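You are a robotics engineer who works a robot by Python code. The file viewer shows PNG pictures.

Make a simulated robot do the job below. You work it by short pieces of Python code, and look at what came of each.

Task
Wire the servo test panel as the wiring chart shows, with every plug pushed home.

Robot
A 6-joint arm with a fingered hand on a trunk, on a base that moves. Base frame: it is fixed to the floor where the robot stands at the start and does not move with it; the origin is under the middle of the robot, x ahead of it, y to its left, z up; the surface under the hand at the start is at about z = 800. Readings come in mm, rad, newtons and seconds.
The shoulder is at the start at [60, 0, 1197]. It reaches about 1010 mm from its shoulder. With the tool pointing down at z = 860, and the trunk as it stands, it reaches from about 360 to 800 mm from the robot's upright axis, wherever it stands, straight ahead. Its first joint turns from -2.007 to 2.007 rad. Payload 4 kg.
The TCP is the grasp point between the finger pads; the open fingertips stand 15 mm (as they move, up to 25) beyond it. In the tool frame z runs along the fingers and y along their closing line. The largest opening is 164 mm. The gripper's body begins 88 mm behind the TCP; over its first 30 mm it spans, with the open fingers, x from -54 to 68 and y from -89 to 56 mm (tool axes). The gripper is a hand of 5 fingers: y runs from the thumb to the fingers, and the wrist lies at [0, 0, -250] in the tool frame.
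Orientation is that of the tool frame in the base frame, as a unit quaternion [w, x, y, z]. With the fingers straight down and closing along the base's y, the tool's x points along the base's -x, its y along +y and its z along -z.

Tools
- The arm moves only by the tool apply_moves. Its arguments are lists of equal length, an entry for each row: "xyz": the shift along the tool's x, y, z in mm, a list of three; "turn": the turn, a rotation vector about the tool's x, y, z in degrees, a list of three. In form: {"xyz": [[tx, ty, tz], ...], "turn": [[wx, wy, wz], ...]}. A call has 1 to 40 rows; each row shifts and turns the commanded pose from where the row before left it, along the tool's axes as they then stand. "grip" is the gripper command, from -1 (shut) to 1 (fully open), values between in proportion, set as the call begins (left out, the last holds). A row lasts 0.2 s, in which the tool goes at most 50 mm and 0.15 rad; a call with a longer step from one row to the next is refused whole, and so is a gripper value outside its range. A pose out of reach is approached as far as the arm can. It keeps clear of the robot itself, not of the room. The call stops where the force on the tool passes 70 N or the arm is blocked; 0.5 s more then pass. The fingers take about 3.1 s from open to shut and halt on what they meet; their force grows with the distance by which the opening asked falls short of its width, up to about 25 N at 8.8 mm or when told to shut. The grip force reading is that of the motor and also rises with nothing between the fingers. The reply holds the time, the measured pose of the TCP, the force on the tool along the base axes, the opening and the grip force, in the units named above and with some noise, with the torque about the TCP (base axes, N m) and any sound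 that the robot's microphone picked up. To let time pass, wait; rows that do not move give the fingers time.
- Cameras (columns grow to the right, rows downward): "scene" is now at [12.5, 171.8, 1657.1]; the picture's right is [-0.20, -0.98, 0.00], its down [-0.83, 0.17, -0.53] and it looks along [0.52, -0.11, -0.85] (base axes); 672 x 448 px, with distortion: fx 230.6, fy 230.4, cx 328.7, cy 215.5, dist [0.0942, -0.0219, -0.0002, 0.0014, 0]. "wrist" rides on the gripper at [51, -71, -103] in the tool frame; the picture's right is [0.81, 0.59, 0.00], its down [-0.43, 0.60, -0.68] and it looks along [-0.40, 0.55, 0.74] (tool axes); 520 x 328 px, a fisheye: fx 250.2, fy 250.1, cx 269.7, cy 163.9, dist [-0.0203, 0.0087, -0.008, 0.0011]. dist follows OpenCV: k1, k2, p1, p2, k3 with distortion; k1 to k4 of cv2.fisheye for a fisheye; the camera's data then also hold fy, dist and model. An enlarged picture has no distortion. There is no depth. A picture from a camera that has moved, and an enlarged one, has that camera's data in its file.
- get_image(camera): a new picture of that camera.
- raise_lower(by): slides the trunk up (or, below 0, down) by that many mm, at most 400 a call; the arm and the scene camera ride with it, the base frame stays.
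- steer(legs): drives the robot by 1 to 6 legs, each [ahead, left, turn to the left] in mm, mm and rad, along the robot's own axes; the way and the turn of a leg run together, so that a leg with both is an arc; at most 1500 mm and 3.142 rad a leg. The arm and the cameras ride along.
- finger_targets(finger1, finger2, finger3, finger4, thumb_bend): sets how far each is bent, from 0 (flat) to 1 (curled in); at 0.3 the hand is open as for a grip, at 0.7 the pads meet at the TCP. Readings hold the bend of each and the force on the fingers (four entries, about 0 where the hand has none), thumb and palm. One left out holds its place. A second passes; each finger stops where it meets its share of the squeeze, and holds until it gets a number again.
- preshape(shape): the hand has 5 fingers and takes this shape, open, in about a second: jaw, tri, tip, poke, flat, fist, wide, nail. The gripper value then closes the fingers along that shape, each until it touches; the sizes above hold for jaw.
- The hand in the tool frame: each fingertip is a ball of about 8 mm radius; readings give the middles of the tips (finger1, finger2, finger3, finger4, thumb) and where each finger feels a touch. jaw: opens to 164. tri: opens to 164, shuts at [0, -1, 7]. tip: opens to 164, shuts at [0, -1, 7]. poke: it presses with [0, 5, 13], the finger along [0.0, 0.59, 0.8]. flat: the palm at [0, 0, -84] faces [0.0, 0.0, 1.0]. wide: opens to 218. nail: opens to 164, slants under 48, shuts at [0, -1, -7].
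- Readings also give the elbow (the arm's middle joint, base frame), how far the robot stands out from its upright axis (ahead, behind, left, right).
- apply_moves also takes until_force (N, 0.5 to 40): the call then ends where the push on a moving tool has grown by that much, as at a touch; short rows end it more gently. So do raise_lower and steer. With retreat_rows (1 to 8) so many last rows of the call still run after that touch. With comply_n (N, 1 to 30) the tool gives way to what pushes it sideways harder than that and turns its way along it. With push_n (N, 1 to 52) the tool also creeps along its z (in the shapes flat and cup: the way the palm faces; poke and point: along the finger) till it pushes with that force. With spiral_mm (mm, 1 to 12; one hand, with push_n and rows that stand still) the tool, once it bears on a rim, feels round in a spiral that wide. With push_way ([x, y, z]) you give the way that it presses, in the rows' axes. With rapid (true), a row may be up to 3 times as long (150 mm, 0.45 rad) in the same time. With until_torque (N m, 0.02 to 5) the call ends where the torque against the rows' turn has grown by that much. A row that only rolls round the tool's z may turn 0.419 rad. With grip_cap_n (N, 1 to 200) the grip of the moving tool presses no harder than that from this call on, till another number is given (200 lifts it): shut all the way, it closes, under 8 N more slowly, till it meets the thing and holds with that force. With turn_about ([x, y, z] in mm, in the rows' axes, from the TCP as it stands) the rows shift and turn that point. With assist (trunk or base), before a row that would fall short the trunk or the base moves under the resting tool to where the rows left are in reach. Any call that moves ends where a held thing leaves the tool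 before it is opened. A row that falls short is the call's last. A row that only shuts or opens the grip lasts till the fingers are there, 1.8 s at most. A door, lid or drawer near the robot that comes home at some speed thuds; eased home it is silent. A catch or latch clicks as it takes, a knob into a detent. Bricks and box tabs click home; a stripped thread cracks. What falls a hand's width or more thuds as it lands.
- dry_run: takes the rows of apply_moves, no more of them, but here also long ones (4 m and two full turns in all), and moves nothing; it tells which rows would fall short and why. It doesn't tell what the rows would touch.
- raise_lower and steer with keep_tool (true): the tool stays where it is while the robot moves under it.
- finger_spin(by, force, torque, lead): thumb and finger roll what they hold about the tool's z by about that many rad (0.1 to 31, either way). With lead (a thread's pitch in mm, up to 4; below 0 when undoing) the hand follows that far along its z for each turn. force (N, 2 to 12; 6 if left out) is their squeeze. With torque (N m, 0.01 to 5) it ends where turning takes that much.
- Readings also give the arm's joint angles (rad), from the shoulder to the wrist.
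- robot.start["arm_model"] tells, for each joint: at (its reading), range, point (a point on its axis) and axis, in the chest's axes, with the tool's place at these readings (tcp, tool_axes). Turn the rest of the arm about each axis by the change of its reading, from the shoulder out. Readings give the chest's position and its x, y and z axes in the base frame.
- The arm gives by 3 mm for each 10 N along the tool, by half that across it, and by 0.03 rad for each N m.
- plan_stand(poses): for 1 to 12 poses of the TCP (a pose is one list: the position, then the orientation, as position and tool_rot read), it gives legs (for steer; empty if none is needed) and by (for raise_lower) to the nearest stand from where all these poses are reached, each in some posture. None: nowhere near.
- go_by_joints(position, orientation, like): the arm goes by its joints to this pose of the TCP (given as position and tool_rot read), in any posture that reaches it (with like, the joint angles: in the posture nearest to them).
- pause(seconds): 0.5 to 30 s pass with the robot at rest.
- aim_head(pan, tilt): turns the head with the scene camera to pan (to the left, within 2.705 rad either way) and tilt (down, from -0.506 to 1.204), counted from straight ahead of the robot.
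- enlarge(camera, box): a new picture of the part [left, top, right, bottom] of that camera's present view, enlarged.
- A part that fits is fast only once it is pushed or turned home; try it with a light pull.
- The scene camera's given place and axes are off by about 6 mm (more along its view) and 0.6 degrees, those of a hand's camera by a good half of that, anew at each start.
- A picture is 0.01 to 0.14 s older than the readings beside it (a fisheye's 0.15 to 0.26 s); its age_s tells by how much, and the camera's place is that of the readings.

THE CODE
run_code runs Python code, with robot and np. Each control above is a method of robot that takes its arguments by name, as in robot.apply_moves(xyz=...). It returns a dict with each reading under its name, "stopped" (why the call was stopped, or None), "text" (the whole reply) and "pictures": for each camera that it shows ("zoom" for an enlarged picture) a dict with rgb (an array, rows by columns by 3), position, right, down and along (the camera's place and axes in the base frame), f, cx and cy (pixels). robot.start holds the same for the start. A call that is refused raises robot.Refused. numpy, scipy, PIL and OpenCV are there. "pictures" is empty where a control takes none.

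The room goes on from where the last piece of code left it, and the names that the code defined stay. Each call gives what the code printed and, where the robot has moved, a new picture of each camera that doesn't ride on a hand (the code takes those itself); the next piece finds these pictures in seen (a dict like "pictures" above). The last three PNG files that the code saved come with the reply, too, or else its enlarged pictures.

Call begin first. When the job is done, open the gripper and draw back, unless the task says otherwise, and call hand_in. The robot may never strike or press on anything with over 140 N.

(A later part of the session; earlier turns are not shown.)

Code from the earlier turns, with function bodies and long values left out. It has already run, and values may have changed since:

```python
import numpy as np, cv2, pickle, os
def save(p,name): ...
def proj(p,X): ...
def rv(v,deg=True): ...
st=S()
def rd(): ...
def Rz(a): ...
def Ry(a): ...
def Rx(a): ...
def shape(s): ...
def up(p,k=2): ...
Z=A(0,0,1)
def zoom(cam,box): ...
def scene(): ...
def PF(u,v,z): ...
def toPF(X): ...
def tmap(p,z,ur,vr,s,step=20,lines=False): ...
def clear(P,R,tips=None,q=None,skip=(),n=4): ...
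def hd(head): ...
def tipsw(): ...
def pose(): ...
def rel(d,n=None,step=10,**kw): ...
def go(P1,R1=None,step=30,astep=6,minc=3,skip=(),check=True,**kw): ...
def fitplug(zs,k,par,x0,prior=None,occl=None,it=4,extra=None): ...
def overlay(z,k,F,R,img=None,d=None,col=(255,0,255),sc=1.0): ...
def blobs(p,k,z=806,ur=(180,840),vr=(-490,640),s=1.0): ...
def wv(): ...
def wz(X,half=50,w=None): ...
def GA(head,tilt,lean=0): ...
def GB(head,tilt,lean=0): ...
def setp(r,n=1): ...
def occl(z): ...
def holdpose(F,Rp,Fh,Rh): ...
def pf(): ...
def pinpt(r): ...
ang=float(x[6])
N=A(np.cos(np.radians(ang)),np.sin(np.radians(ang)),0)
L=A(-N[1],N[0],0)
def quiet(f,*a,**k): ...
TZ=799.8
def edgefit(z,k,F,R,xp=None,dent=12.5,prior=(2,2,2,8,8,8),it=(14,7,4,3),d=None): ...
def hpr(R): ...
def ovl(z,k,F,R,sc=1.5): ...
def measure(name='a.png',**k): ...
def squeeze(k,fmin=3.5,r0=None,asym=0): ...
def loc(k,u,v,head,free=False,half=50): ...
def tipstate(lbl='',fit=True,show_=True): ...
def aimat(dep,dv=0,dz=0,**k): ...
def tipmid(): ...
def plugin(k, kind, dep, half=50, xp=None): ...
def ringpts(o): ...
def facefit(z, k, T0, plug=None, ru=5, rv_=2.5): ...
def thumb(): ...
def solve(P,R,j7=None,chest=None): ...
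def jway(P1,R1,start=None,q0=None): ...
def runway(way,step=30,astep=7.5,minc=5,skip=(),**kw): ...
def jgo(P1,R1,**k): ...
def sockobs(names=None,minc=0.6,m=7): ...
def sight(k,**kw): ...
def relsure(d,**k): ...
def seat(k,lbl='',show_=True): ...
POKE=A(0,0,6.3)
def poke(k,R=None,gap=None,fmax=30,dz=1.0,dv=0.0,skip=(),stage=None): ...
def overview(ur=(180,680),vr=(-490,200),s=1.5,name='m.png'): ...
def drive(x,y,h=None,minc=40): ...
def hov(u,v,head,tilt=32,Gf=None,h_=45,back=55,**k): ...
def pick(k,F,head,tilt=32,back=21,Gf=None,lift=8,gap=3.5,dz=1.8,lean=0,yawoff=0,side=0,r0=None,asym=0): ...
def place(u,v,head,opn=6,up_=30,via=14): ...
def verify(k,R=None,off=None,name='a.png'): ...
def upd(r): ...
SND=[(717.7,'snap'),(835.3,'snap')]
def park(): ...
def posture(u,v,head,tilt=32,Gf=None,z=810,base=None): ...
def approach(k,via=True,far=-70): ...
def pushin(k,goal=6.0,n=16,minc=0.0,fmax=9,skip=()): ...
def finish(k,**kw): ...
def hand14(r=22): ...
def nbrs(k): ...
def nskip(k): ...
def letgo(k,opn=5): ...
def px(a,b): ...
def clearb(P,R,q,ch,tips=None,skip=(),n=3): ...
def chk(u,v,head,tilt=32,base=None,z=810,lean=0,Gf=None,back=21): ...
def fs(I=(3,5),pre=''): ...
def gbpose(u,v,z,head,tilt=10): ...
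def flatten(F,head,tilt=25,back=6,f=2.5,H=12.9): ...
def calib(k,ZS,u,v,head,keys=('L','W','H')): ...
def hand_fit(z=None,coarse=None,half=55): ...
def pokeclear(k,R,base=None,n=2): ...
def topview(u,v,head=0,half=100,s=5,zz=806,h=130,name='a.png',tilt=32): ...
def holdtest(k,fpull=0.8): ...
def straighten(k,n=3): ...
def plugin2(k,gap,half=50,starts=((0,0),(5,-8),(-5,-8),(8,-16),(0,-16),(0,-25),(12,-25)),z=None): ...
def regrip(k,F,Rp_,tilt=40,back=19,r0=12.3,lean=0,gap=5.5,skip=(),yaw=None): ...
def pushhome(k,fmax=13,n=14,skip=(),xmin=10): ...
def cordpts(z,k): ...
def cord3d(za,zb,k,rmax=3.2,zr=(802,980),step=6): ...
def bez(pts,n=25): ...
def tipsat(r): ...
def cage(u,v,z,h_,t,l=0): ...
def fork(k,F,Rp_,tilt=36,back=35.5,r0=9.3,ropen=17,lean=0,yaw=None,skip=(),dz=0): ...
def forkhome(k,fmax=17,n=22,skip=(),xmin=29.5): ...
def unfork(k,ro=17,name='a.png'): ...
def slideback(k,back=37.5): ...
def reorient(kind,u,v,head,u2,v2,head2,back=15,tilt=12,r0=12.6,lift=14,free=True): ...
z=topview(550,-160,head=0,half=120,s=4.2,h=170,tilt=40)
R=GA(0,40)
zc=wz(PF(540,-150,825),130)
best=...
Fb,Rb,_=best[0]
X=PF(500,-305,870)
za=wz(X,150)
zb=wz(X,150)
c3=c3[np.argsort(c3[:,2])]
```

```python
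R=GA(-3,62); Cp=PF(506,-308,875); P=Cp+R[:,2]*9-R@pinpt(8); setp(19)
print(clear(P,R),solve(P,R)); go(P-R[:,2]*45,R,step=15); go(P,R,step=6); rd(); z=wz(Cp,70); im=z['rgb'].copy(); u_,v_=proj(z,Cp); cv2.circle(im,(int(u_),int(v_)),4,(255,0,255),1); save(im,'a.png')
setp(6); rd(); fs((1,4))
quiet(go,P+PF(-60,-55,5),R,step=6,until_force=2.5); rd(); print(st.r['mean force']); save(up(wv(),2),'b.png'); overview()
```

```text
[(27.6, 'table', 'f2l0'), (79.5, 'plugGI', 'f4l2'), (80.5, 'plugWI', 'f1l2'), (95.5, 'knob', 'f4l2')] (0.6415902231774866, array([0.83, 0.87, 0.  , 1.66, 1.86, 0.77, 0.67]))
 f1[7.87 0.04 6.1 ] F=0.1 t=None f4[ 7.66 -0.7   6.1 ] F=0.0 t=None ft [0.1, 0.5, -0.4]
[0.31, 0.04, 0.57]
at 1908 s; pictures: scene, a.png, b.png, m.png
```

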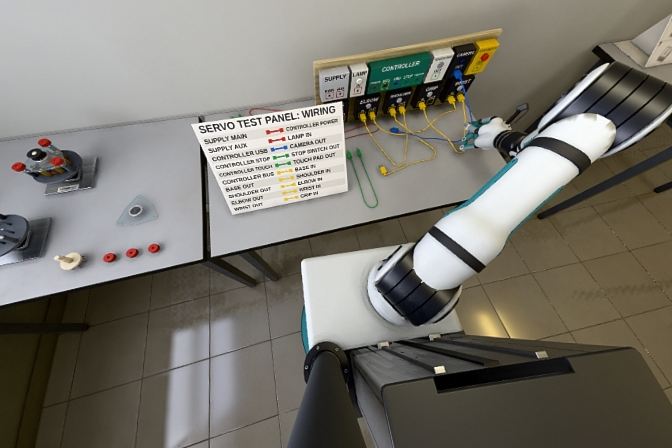

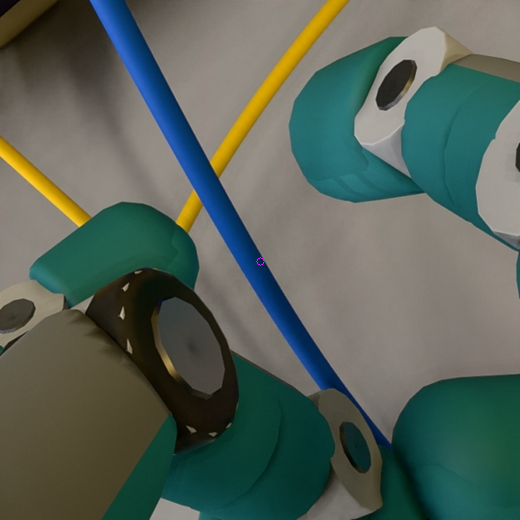

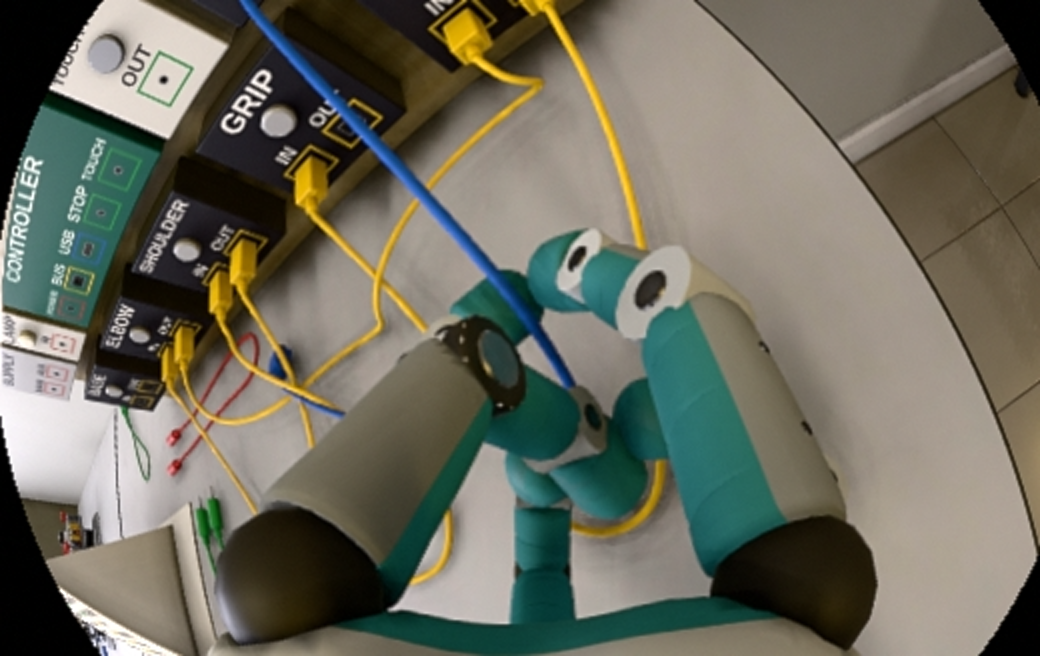

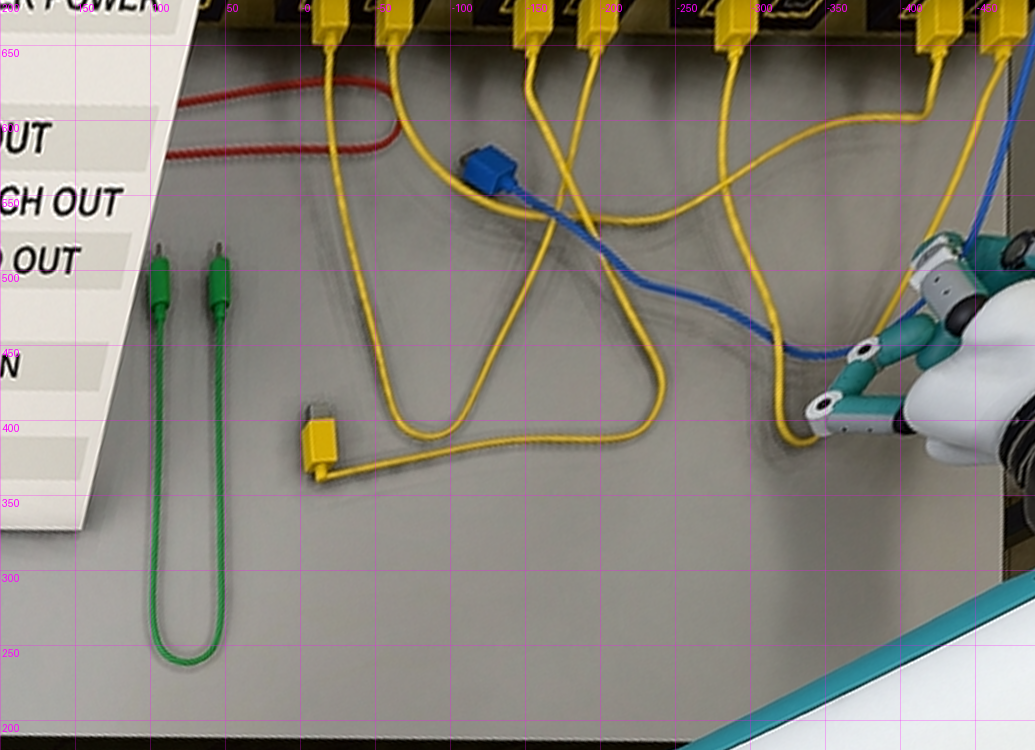

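```python
r=quiet(go,pose()[0]+PF(-75,-25,25),R,step=6,until_force=2.5); rd(); print(r['stopped'],st.r['mean force']); overview()
```

```text
stopped in row 13: the force on the tool changed by as much as was asked; the commanded pose now lies on the row's line, as far along as the tool got [0.86, 0.6, 0.63]
at 1912 s; pictures: scene, m.png
```

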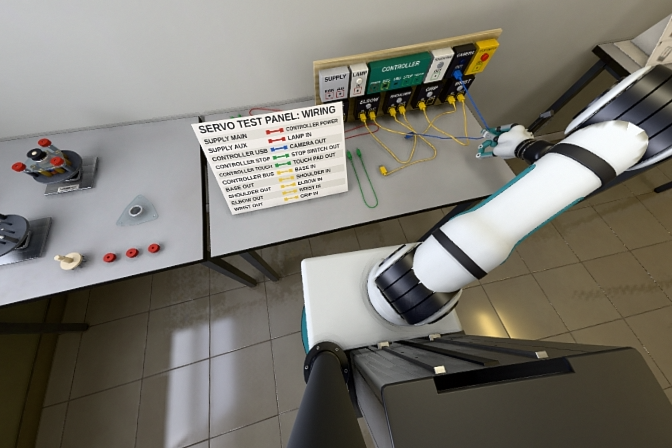

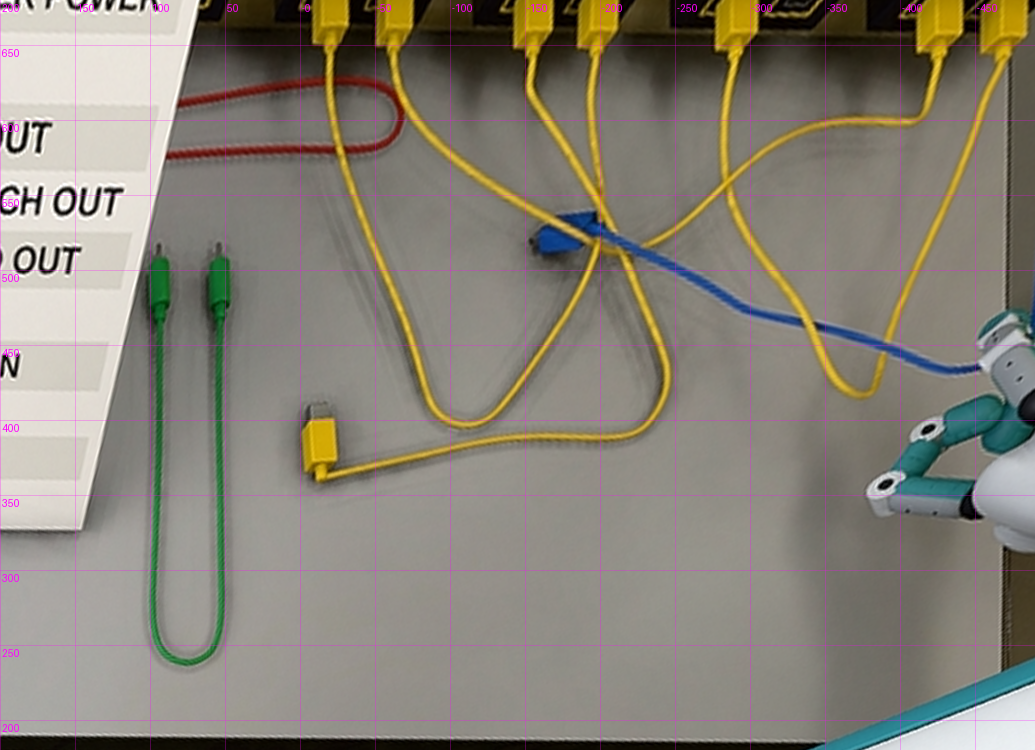

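```python
X=PF(515,-165,825); save(wz(X,55)['rgb'],'a.png'); sc=scene(); uv=proj(sc,X); save(zoom('scene',[uv[0]-21,uv[1]-14,uv[0]+21,uv[1]+14])['rgb'],'b.png'); save(up(wv(),2),'c.png')
```

```text
at 1912 s; pictures: a.png, b.png, c.png
```

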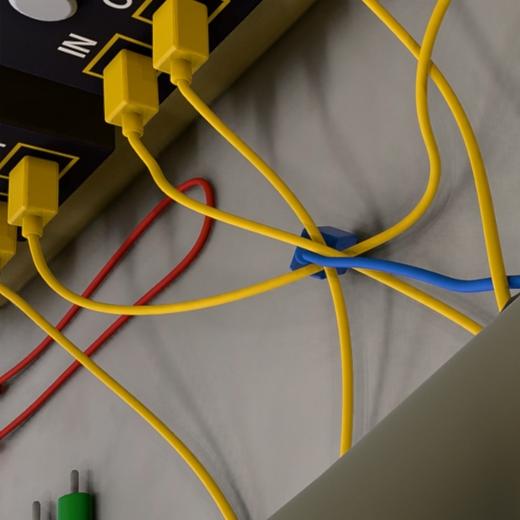

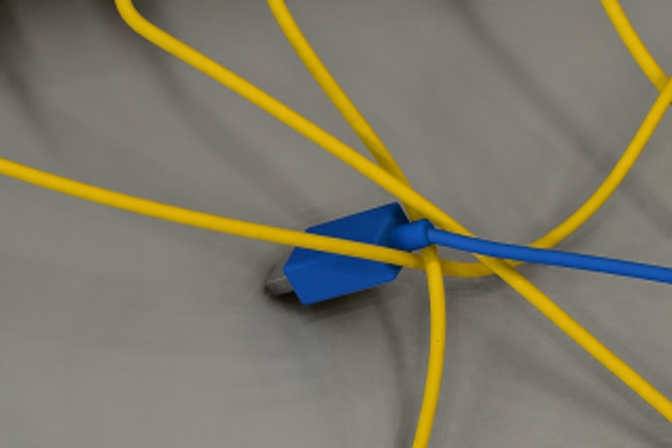

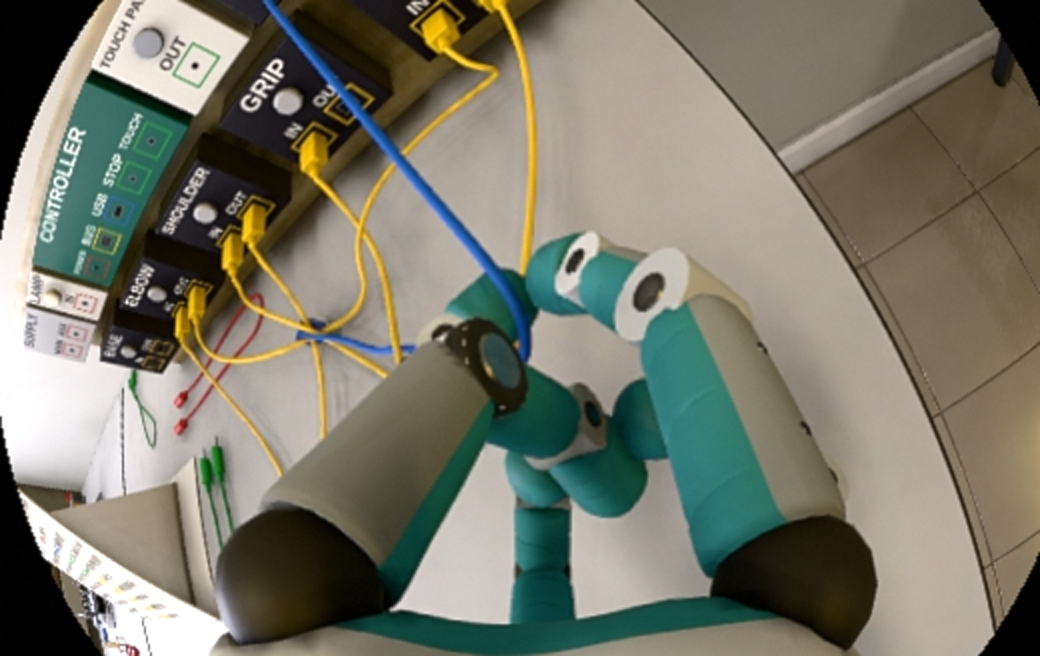

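```python
quiet(go,pose()[0]+PF(18,14,-8),R,step=5); setp(20); rd(); rel(-R[:,2]*45+Z*10,step=8); rd(); overview()
X=PF(505,-200,830); Rv_=GA(20,35); jgo(PF(420,-230,960)-Rv_@pinpt(15),Rv_); rd(); za=wz(X,110)
Rv_=GA(20,25); go(PF(490,-140,960)-Rv_@pinpt(15),Rv_); rd(); zb=wz(X,110); print(toPF(za['position']),toPF(zb['position']))
save(np.hstack([za['rgb'],zb['rgb']]),'a.png')
c3=cord3d(za,zb,'B',zr=(801,900),step=5); c3=c3[np.argsort(-c3[:,1])]; print(np.round(c3[::3]))
```

```text
[ 431.61 -280.38 1087.2 ] [ 521.83 -182.87 1087.05]
[[ 519. -155.  818.]
 [ 520. -171.  834.]
 [ 492. -188.  834.]
 [ 457. -228.  828.]
 [ 428. -301.  803.]
 [ 426. -308.  803.]
 [ 426. -316.  804.]
 [ 424. -323.  804.]]
at 1921 s; pictures: scene, m.png, a.png
```

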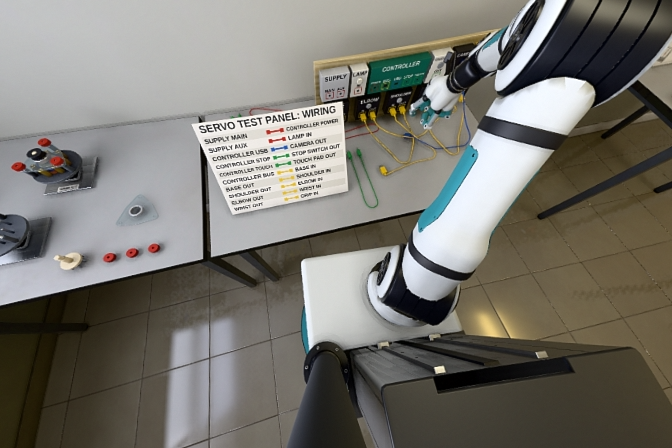

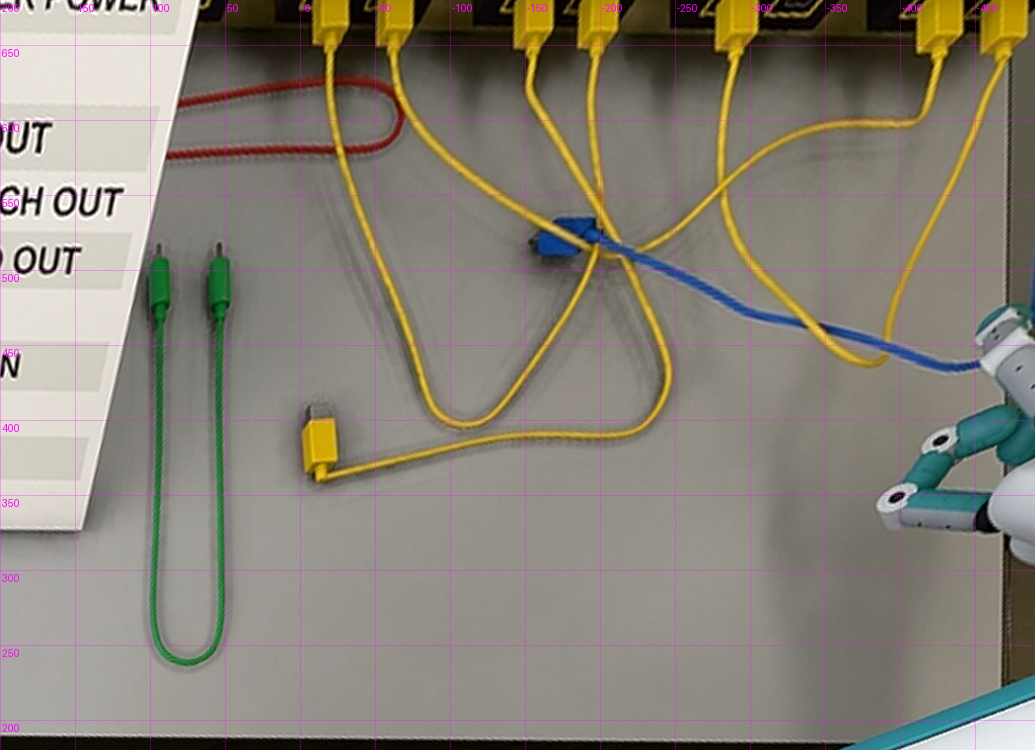

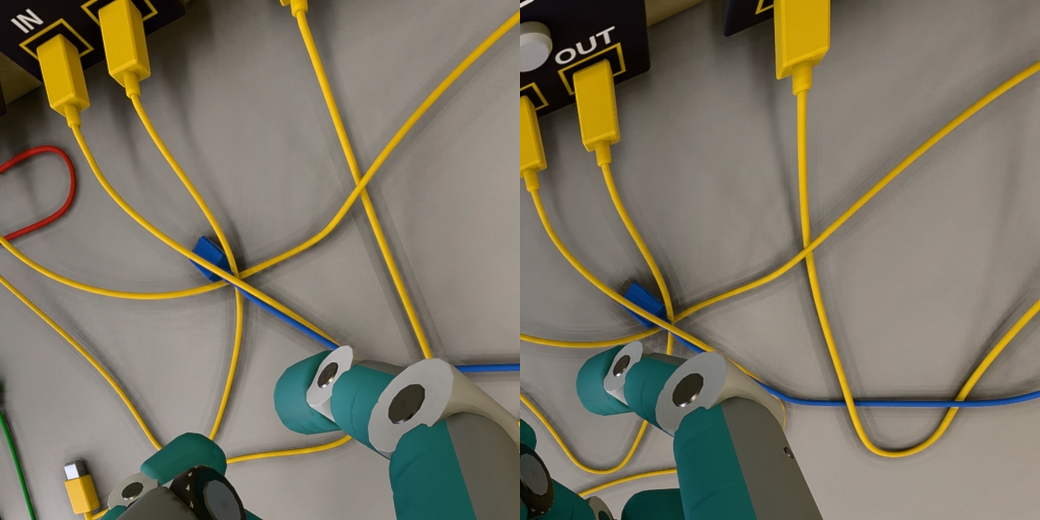

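```python
X=PF(515,-165,825)
Rv_=GA(0,40); go(PF(450,-20,930)-Rv_@pinpt(15),Rv_); rd(); zb=wz(X,70)
Rv_=GA(0,55); go(PF(400,-110,880)-Rv_@pinpt(15),Rv_); rd(); za=wz(X,70); print(toPF(za['position']),toPF(zb['position']))
save(np.hstack([cv2.resize(z['rgb'],(640,640)) for z in (za,zb)]),'a.png')
c3=cord3d(za,zb,'B',zr=(801,900),step=5); c3=c3[np.argsort(-c3[:,1])]; print(np.round(c3[::3]))
rel(Z*100); park(); overview()
```

```text
[ 350.48 -161.29  997.72] [ 432.08  -71.22 1056.45]
[[ 518. -175.  821.]
 [ 507. -181.  811.]
 [ 504. -188.  804.]
 [ 484. -200.  810.]
 [ 477. -207.  808.]
 [ 472. -213.  807.]]
at 1933 s; pictures: scene, a.png, m.png
```

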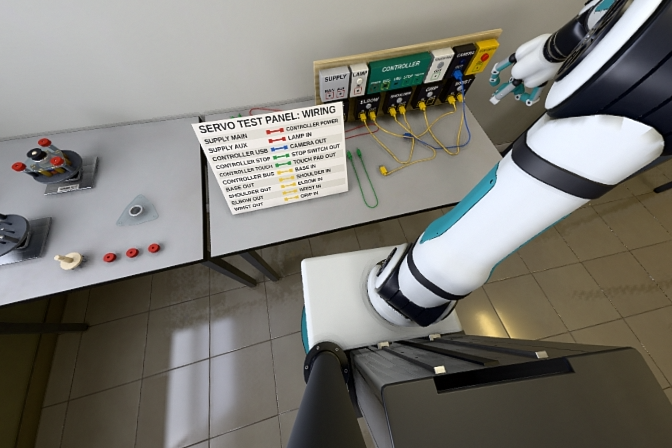

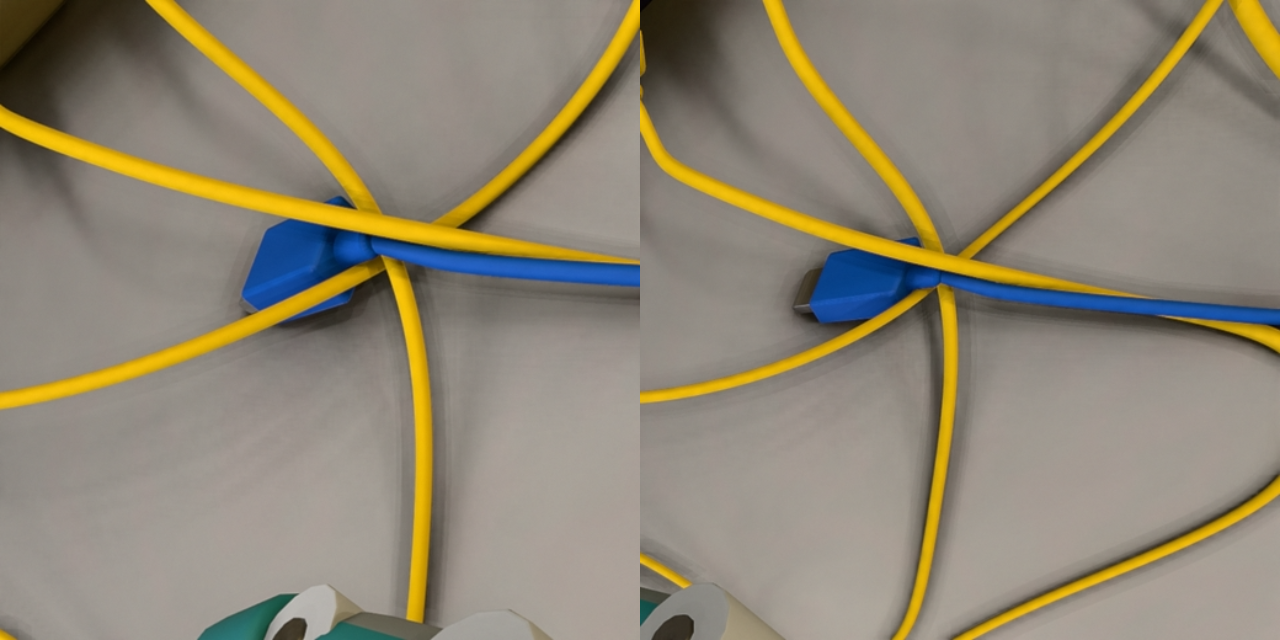

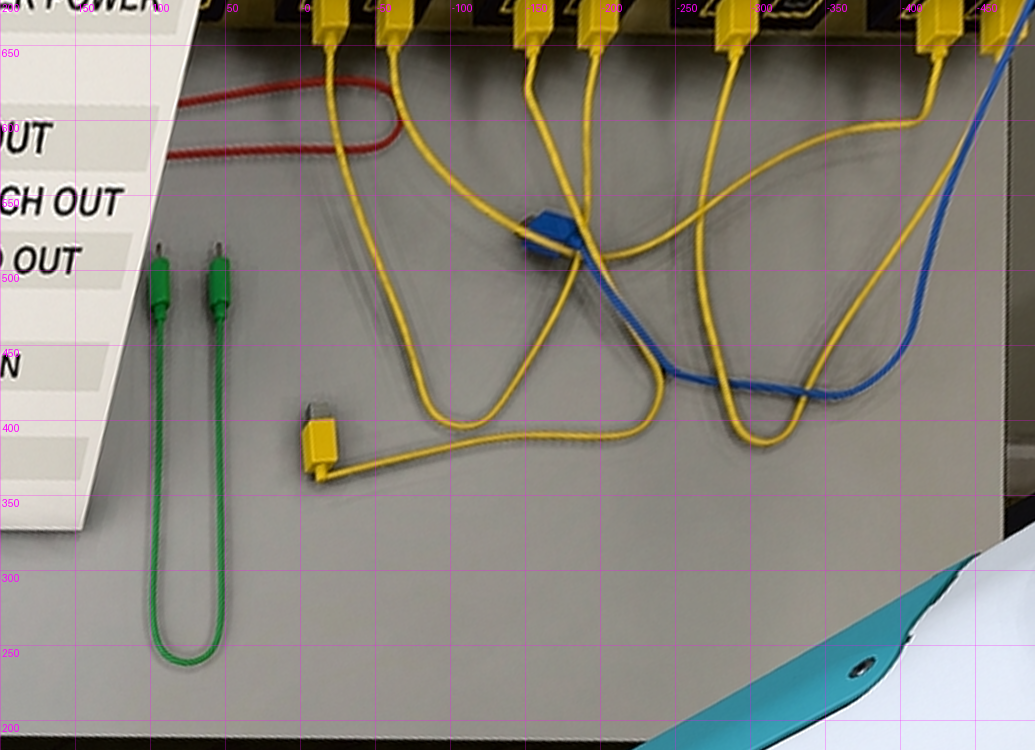

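```python
R=GA(0,36); jgo(PF(520,-118,930)-R@POKE,R); shape('poke'); rd()
def tipgo(u,v,z,R_=None,**kw):
    R_=R if R_ is None else R_; return go(PF(u,v,z)-R_@POKE,R_,**kw)
tipgo(552,-108,870); tipgo(552,-108,826,step=6,until_force=2)
r=tipgo(546,-215,822,step=8,until_force=2); print(r['stopped']); tipgo(546,-200,825,step=8); tipgo(540,-200,890,step=12)
tipgo(550,-105,890); tipgo(550,-105,813,step=6,until_force=2); r=tipgo(468,-112,812,step=8,until_force=2); print(r['stopped'])
rel(N*10,step=8); rel(Z*110,step=15); X=PF(520,-160,815); tipgo(450,-150,930); rd(); za=wz(X,110); save(tmap(za,812,(430,630),(-270,-50),4.5,10),'a.png')
```

```text
None
Traceback (most recent call last):
  File "code183", line 6, in <module>
    tipgo(550,-105,890); tipgo(550,-105,813,step=6,until_force=2); r=tipgo(468,-112,812,step=8,until_force=2); print(r['stopped'])
                         ~~~~~^^^^^^^^^^^^^^^^^^^^^^^^^^^^^^^^^^^
  File "code183", line 3, in tipgo
    R_=R if R_ is None else R_; return go(PF(u,v,z)-R_@POKE,R_,**kw)
                                       ~~^^^^^^^^^^^^^^^^^^^^^^^^^^^
Exception: path bad {'q': array([0.42, 0.73, 0.  , 1.82, 1.51, 0.29, 1.21]), 'margin': 0.72, 'err': 0.0, 'dq': 0.12, 'clear': (1.6, 'table', 'f2l1')}
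at 1949 s; pictures: scene
```

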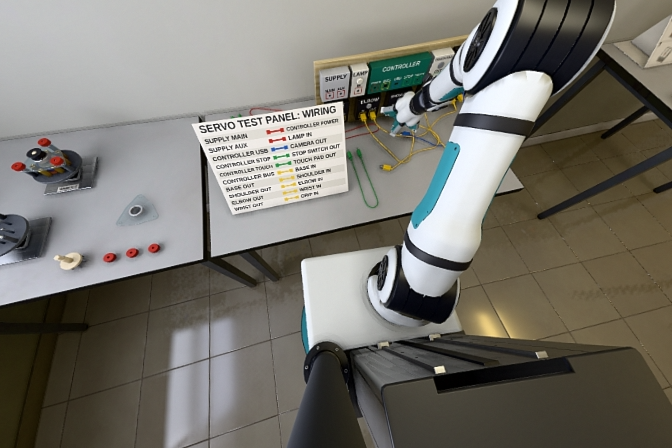

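```python
X=PF(520,-180,815); tipgo(450,-170,930); rd(); za=wz(X,130); save(tmap(za,812,(410,630),(-310,-50),4.2,10),'a.png')
```

```text
at 1951 s; pictures: scene, a.png
```

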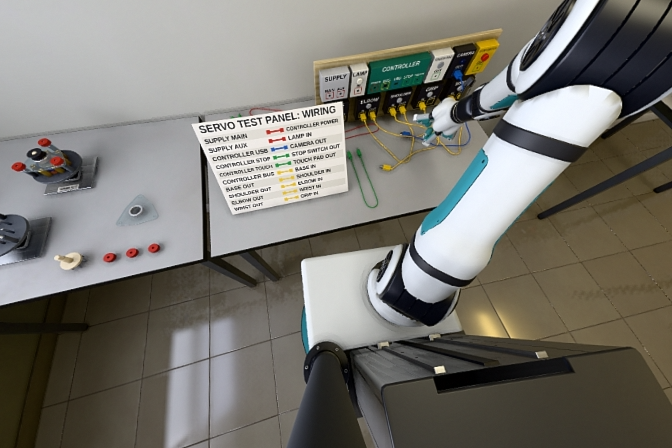

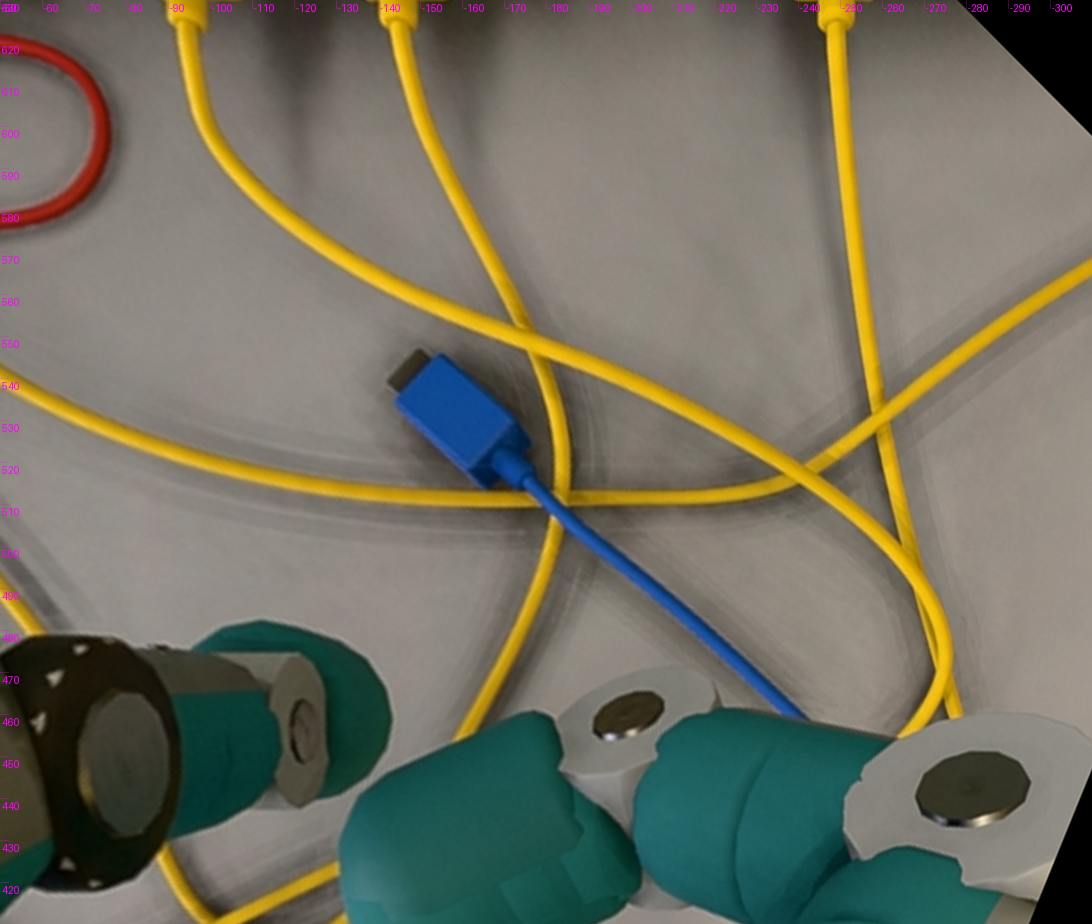

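```python
R=GA(0,8); tipgo(520,-115,900); print(clear(PF(535,-118,812)-R@POKE,R))
tipgo(533,-115,860); tipgo(533,-115,811.5,step=6,until_force=2,minc=1); r=tipgo(472,-122,811,step=8,until_force=2,minc=1); print(r['stopped'])
rel(N*10,step=8); rel(Z*80,step=15)
R=GA(0,14); print(clear(PF(553,-135,826)-R@POKE,R)); tipgo(545,-118,880); tipgo(553,-120,828,step=6,until_force=2,minc=1); r=tipgo(553,-225,824,step=8,until_force=2,minc=1); print(r['stopped'])
rel(L*12,step=8); rel(Z*60-N*20,step=12); R=GA(0,36)
X=PF(520,-180,815); tipgo(450,-170,930); rd(); za=wz(X,130); save(tmap(za,812,(410,630),(-310,-50),4.2,10),'a.png')
```

```text
[(3.6, 'table', 'f5l2'), (16.5, 'lower', 'cam'), (17.9, 'upper', 'cam'), (24.5, 'knob', 'cam')]
None
[(11.4, 'upper', 'cam'), (15.2, 'plugSI', 'f5l0'), (16.8, 'table', 'f5l2'), (19.2, 'plugSO', 'f5l0')]
None
at 1973 s; pictures: scene, a.png
```

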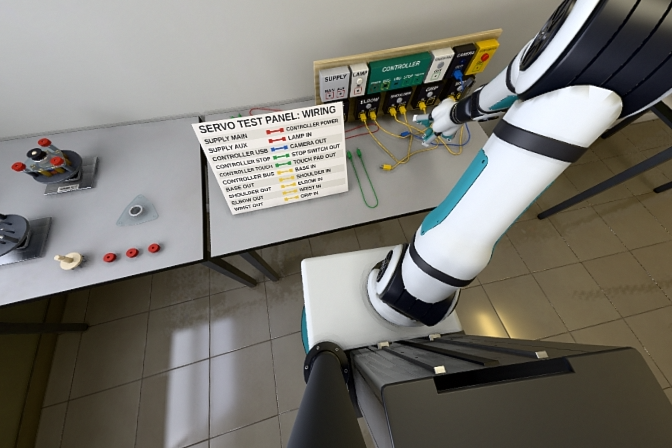

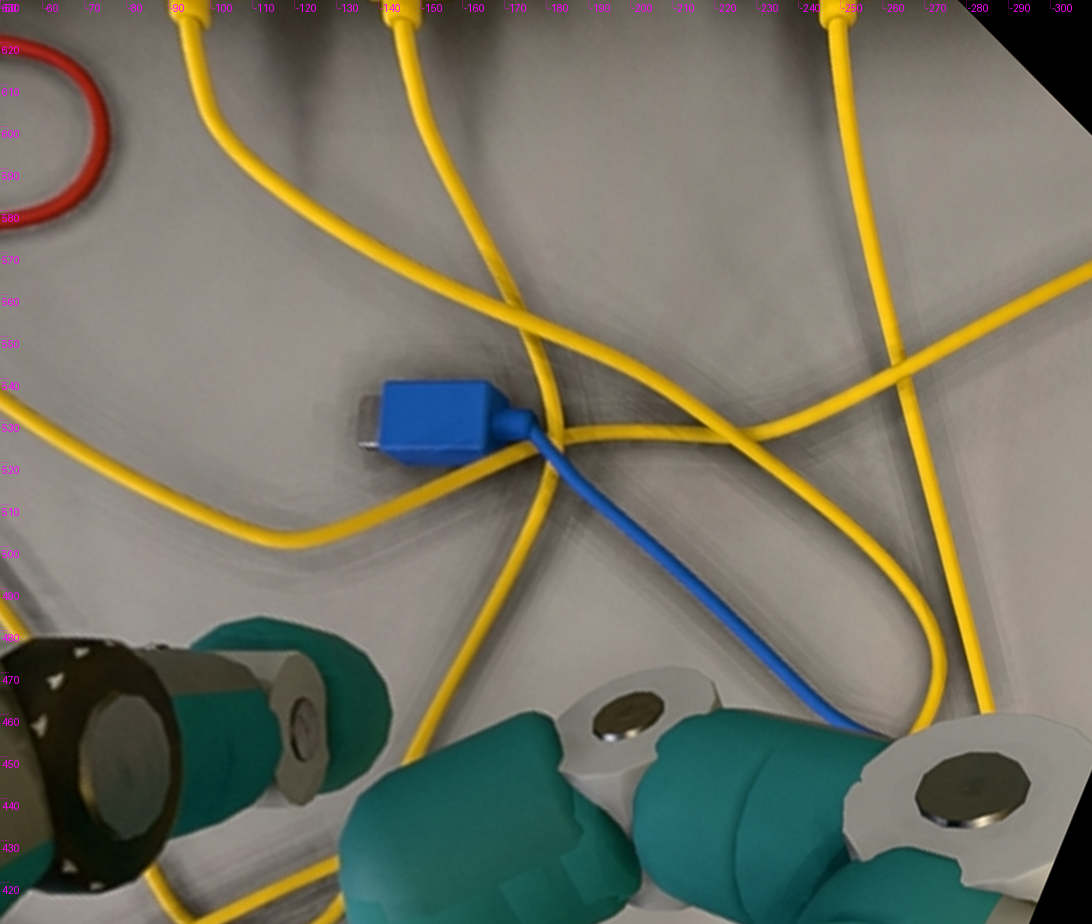

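```python
hand14(20); Rv_=GA(20,30); go(PF(470,-100,915)-Rv_@pinpt(15),Rv_); rd(); X=PF(531,-152,810); zb=wz(X,55)
Rv_=GA(20,40); go(PF(450,-190,890)-Rv_@pinpt(15),Rv_); rd(); za=wz(X,55)
def fit2(zs,kind,F0,heads,pitches,rolls=(0,)):
    best=None
    for h_ in heads:
      for r_ in rolls:
       for p_ in pitches:
        R0=Rz(ang+h_)@Ry(p_)@Rx(r_); par=lambda x:(F0+R0@x[:3],R0@rv(x[3:]),None)
        o=fitplug(zs,kind,par,np.zeros(6),lambda x:np.r_[x[:3]*0.02,x[3:]*0.005],occl,it=5)
        if best is None or o[1]>best[1]: best=(par(o[0]),o[1])
    Fb,Rb,_=best[0]; print(toPF(Fb),hpr(Rb),best[1]); save(np.hstack([overlay(z,kind,Fb,Rb) for z in zs]),'a.png'); return Fb,Rb
Fb,Rb=fit2([za,zb],'B',PF(531,-141,806),(90,),(15,28),(0,15,-15))
e=hpr(Rb)
for G_ in (GA,GB):
  for yaw in (0,-10):
    for t in (5,20,35):
        R=G_(e[0]+yaw,t); P=Fb-Rb[:,0]*16+Z*2-R@pinpt(15.6); print(G_.__name__,yaw,t,clear(P,R,tipsat(19),skip=('table',),n=2),round(solve(P,R)[0],2))
```

```text
[ 531.69 -142.89  805.68] [86.47  8.45 -0.28] 0.59375
GA 0 5 [(7.2, 'plugSO', 'f1l0'), (16.6, 'plugGI', 'f2l0')] 0.39
GA 0 20 [(7.8, 'plugSO', 'f1l0'), (21.8, 'plugGI', 'f2l0')] 0.16
GA 0 35 [(9.8, 'plugSO', 'f1l0'), (25.7, 'upper', 'cam')] -0.13
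GA -10 5 [(7.2, 'plugSO', 'f1l0'), (12.8, 'lower', 'cam')] 0.42
GA -10 20 [(10.0, 'plugSO', 'f1l0'), (20.8, 'upper', 'cam')] 0.25
GA -10 35 [(16.4, 'plugSO', 'f1l0'), (28.8, 'upper', 'cam')] 0.03
GB 0 5 [(9.9, 'plugSO', 'f4l0'), (10.8, 'plugSI', 'f3l0')] 0.4
GB 0 20 [(12.2, 'plugSI', 'f3l0'), (16.5, 'plugSO', 'f4l0')] 0.17
GB 0 35 [(19.6, 'plugSI', 'f3l0'), (21.5, 'plugGI', 'f4l0')] -0.11
GB -10 5 [(-1.2, 'plugSI', 'f3l0'), (16.7, 'plugSO', 'f4l0')] 0.43
GB -10 20 [(6.9, 'plugSI', 'f3l0'), (20.3, 'plugSO', 'f3l1')] 0.26
GB -10 35 [(16.7, 'plugSO', 'f3l1'), (19.7, 'plugSI', 'f3l1')] 0.04
at 1984 s; pictures: scene, a.png
```

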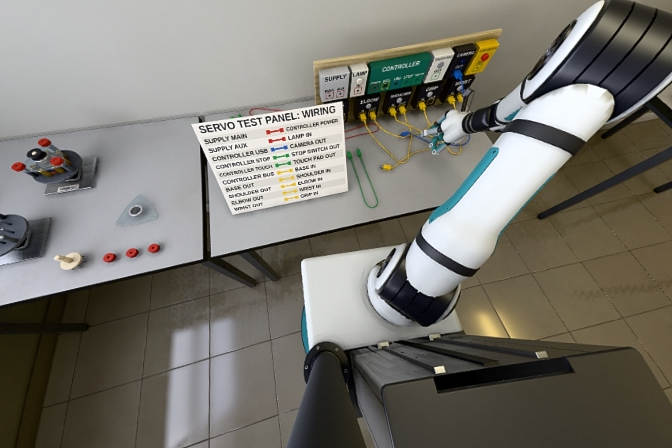

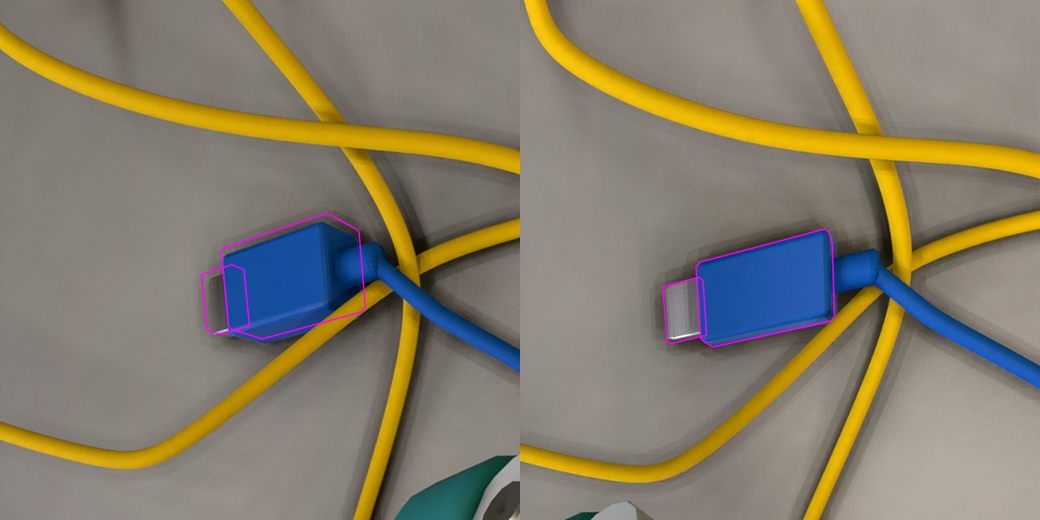

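```python
head=86.5; a=hd(head); R=GA(head,10); setp(19.3); Fb=PF(531,-142.5,806)
G=Fb+a*2; G[2]=TZ+10.5; Pg=G-R@pinpt(15.6)
rel(Z*30); jgo(Pg+Z*90-N*20,R); go(Pg+Z*30,R,step=10); rd(); z=wz(Fb-a*10,55); F_,R_,inf=edgefit(z,'B',Fb,Rb,prior=(4,4,1,5,8,8),it=(20,12,7,4,3)); print(toPF(F_),hpr(R_),inf['n'],inf['rms']); save(ovl(z,'B',F_,R_,1.0),'b.png')
assert inf['n']>150 and np.linalg.norm(F_-Fb)<5
head=hpr(R_)[0]; a=hd(head); R=GA(head,10); G=F_+a*2; G[2]=TZ+10.5; Pg=G-R@pinpt(15.6)
quiet(go,Pg+Z*4.5,R,check=False,step=5,until_force=3); quiet(rel,-Z*10,step=0.8,until_force=1.5); print([round(toPF(t)[2],1) for t in tipsw()][0::3],pf())
relsure(Z*1.5); quiet(rel,-a*15,step=2,until_force=2.5); rd(); z=wz(F_-a*10,55); F_,R_,inf=edgefit(z,'B',F_,R_,prior=(4,4,1,5,8,8)); print(toPF(F_),hpr(R_),inf['n'],inf['rms'],R_.T@(F_-tipmid()),pf()); save(ovl(z,'B',F_,R_),'a.png')
```

```text
[ 529.72 -143.36  805.69] [85.65 12.88  0.44] 154 0.03
[np.float64(811.1), np.float64(809.5)] (0.0, 1.9)
[ 532.15 -143.26  806.07] [86.55  0.35  0.09] 210 0.029 [ 9.81 -1.42 -4.43] (0.0, 0.0)
at 1998 s; pictures: scene, b.png, a.png
```

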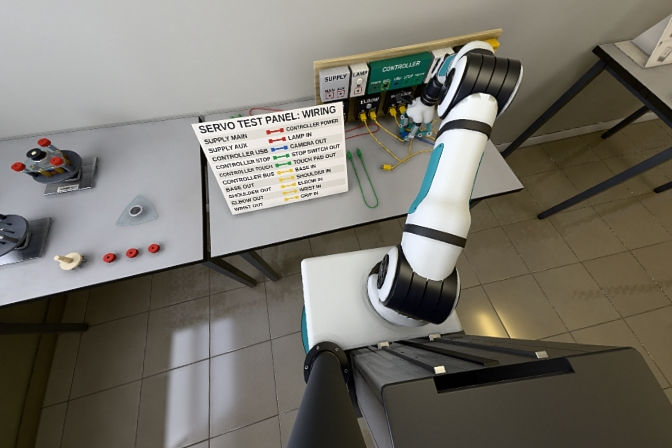

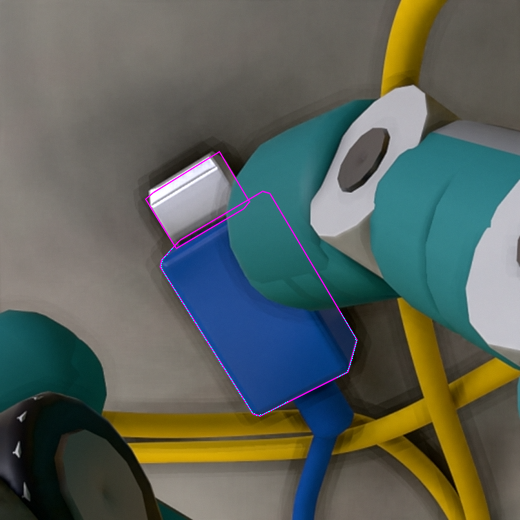

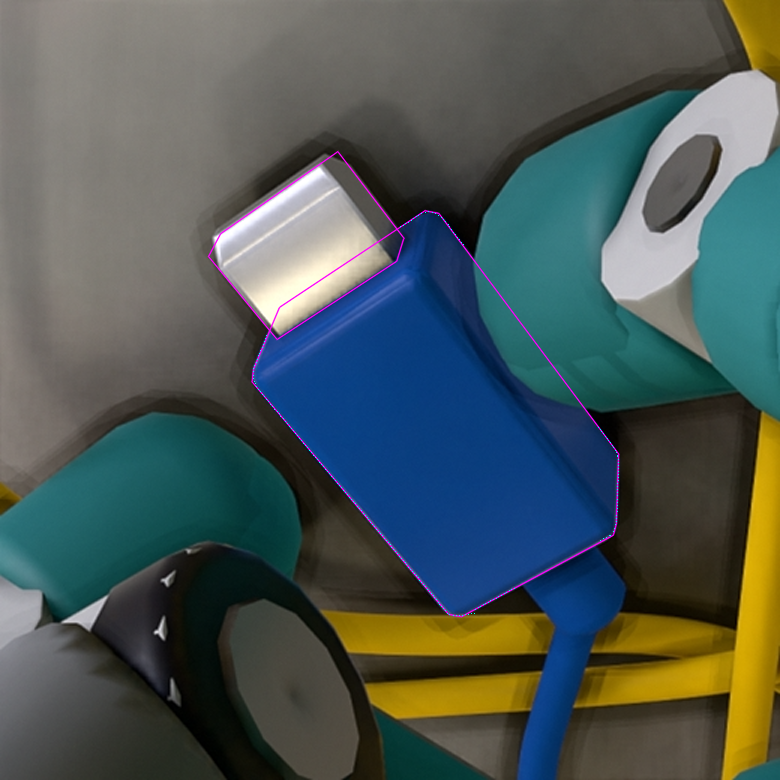

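```python
quiet(rel,-a*3-np.cross(Z,a)*1.2,step=2,until_force=2.5); setp(12.5); rd(); fs((1,4))
P,R=pose(); st.k='B'; st.Rh=R.T@R_; st.Fh=R.T@(F_-P); relsure(Z*8,step=3); rd(); measure('a.png')
assert min(pf())>3 and st.rel[2]>-6.2
r=quiet(rel,Z*45,step=6,until_force=2); print(r['stopped']); measure('a.png')
def plugway(pts): 
    return [pose()]+[holdpose(PF(u,v,z),Rz(ang+h_),st.Fh,st.Rh) for u,v,z,h_ in pts]
runway(plugway([(470,-140,875,70),(390,-170,860,35),(350,-190,835,15)]),step=12,astep=5); place(350,-190,15); hov(350,-190,15); 
w=wv(); print(blobs(w,'B')); save(up(w,2),'b.png')
```

```text
f1[13.51  1.45  7.  ] F=6.0 t=[7.9, -2.9, 6.7] f4[14.96 -0.55  6.9 ] F=5.7 t=[-9.0, -4.1, 7.1] ft [0.0, 0.4, 0.5]
plug [ 530.18 -147.39  812.78] hpr [84.34  1.14  1.51] from pinch [12.26  0.29 -4.96] n 66 0.017 F (5.7, 5.7)
None
plug [ 529.84 -147.55  857.38] hpr [84.01  0.4   0.92] from pinch [11.93  0.55 -5.29] n 69 0.021 F (5.6, 5.6)
[(352.0, -189.5, 29.7, 585)]
at 2014 s; pictures: scene, a.png, b.png
```

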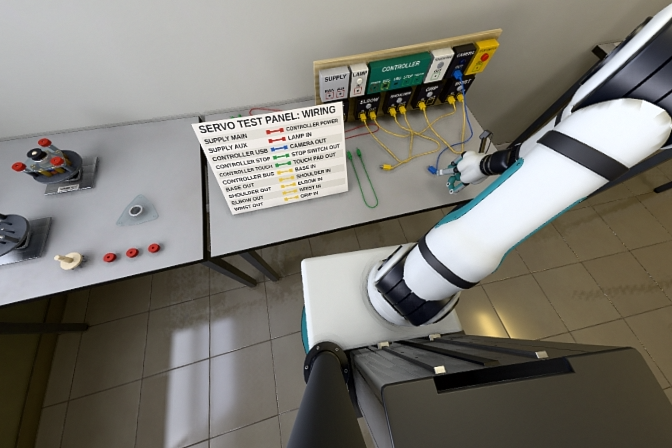

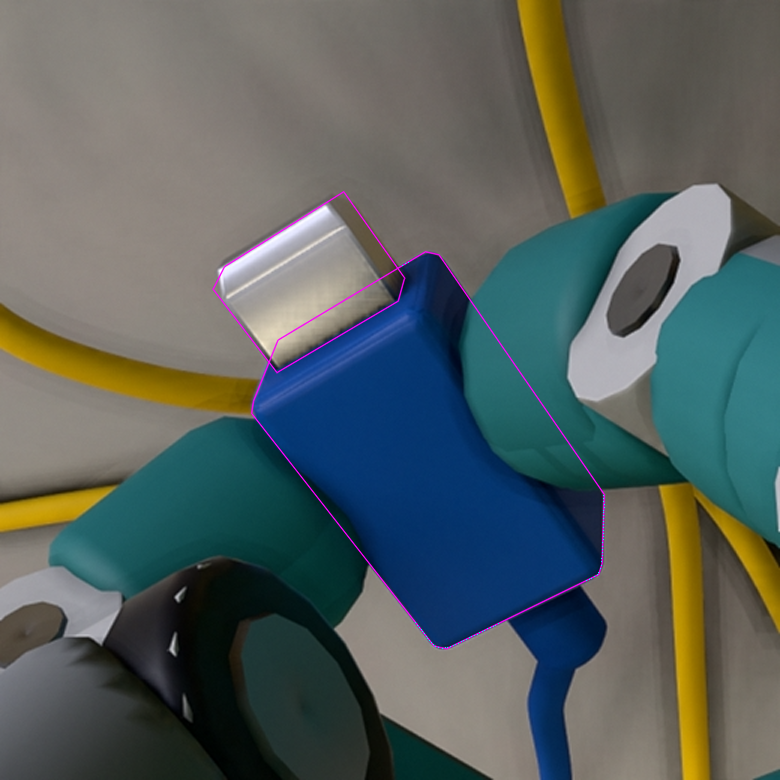

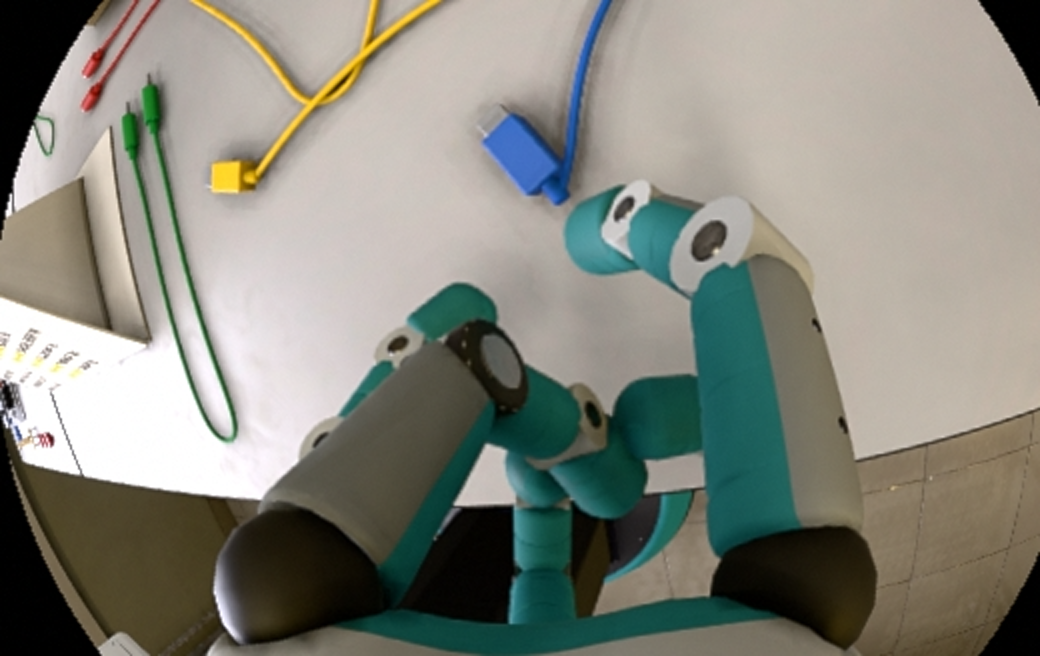

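```python
F,head,im=loc('B',352,-189.5,29.7); ok=pick('B',F,head,tilt=20,back=10,r0=12.7,dz=1.2); print(ok)
if ok:
    place(352,-140,55); hov(352,-140,50,tilt=30); w=wv(); b=blobs(w,'B'); print(b); save(up(w,2),'b.png')
for hh_ in (40,55,70): print(hh_,chk(352,-140,hh_,34))
```

```text
loc [ 353.58 -189.81  805.02] [24.39 -0.07 -0.44] 256 0.016
touch z [810.6 808.8] (0.0, 2.1) squeeze r=12.7  f1[14.02  1.19  7.8 ] F=5.5 t=[8.7, -2.8, 8.4] f4[14.18 -1.35  7.1 ] F=6.0 t=[-9.5, -1.6, 7.1] ft [0.2, 1.7, 1.4]
BAD FIT 48 0.027
plug [ 352.77 -190.07  814.02] hpr [24.38  0.    0.04] from pinch [11.65  0.65 -3.27] n 48 0.027 F (4.7, 4.7)
 f1[15.38  1.84  7.  ] F=4.7 t=[8.7, -3.2, 7.0] f4[14.18 -1.35  7.1 ] F=4.7 t=[-8.0, -1.9, 6.3] ft [-0.4, -0.4, 0.5]
True
[(352.0, -141.0, 57.1, 540)]
40 (0.61, array([0.87, 0.67, 0.  , 1.95, 0.89, 0.8 , 0.76]), [(-1.8, 'table', 'f2l1'), (229.3, 'plugSO', 'cam'), (230.5, 'plugGI', 'cam')])
55 (0.47, array([0.85, 0.74, 0.  , 1.8 , 0.71, 0.95, 0.72]), [(-1.8, 'table', 'f2l1'), (214.9, 'plugSO', 'cam'), (217.6, 'plugGI', 'cam')])
70 (0.32, array([0.82, 0.82, 0.  , 1.65, 0.57, 1.09, 0.64]), [(-1.8, 'table', 'f2l1'), (201.8, 'plugSO', 'f1l0'), (206.1, 'plugGI', 'f1l0')])
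at 2029 s; pictures: scene, a.png, b.png
```

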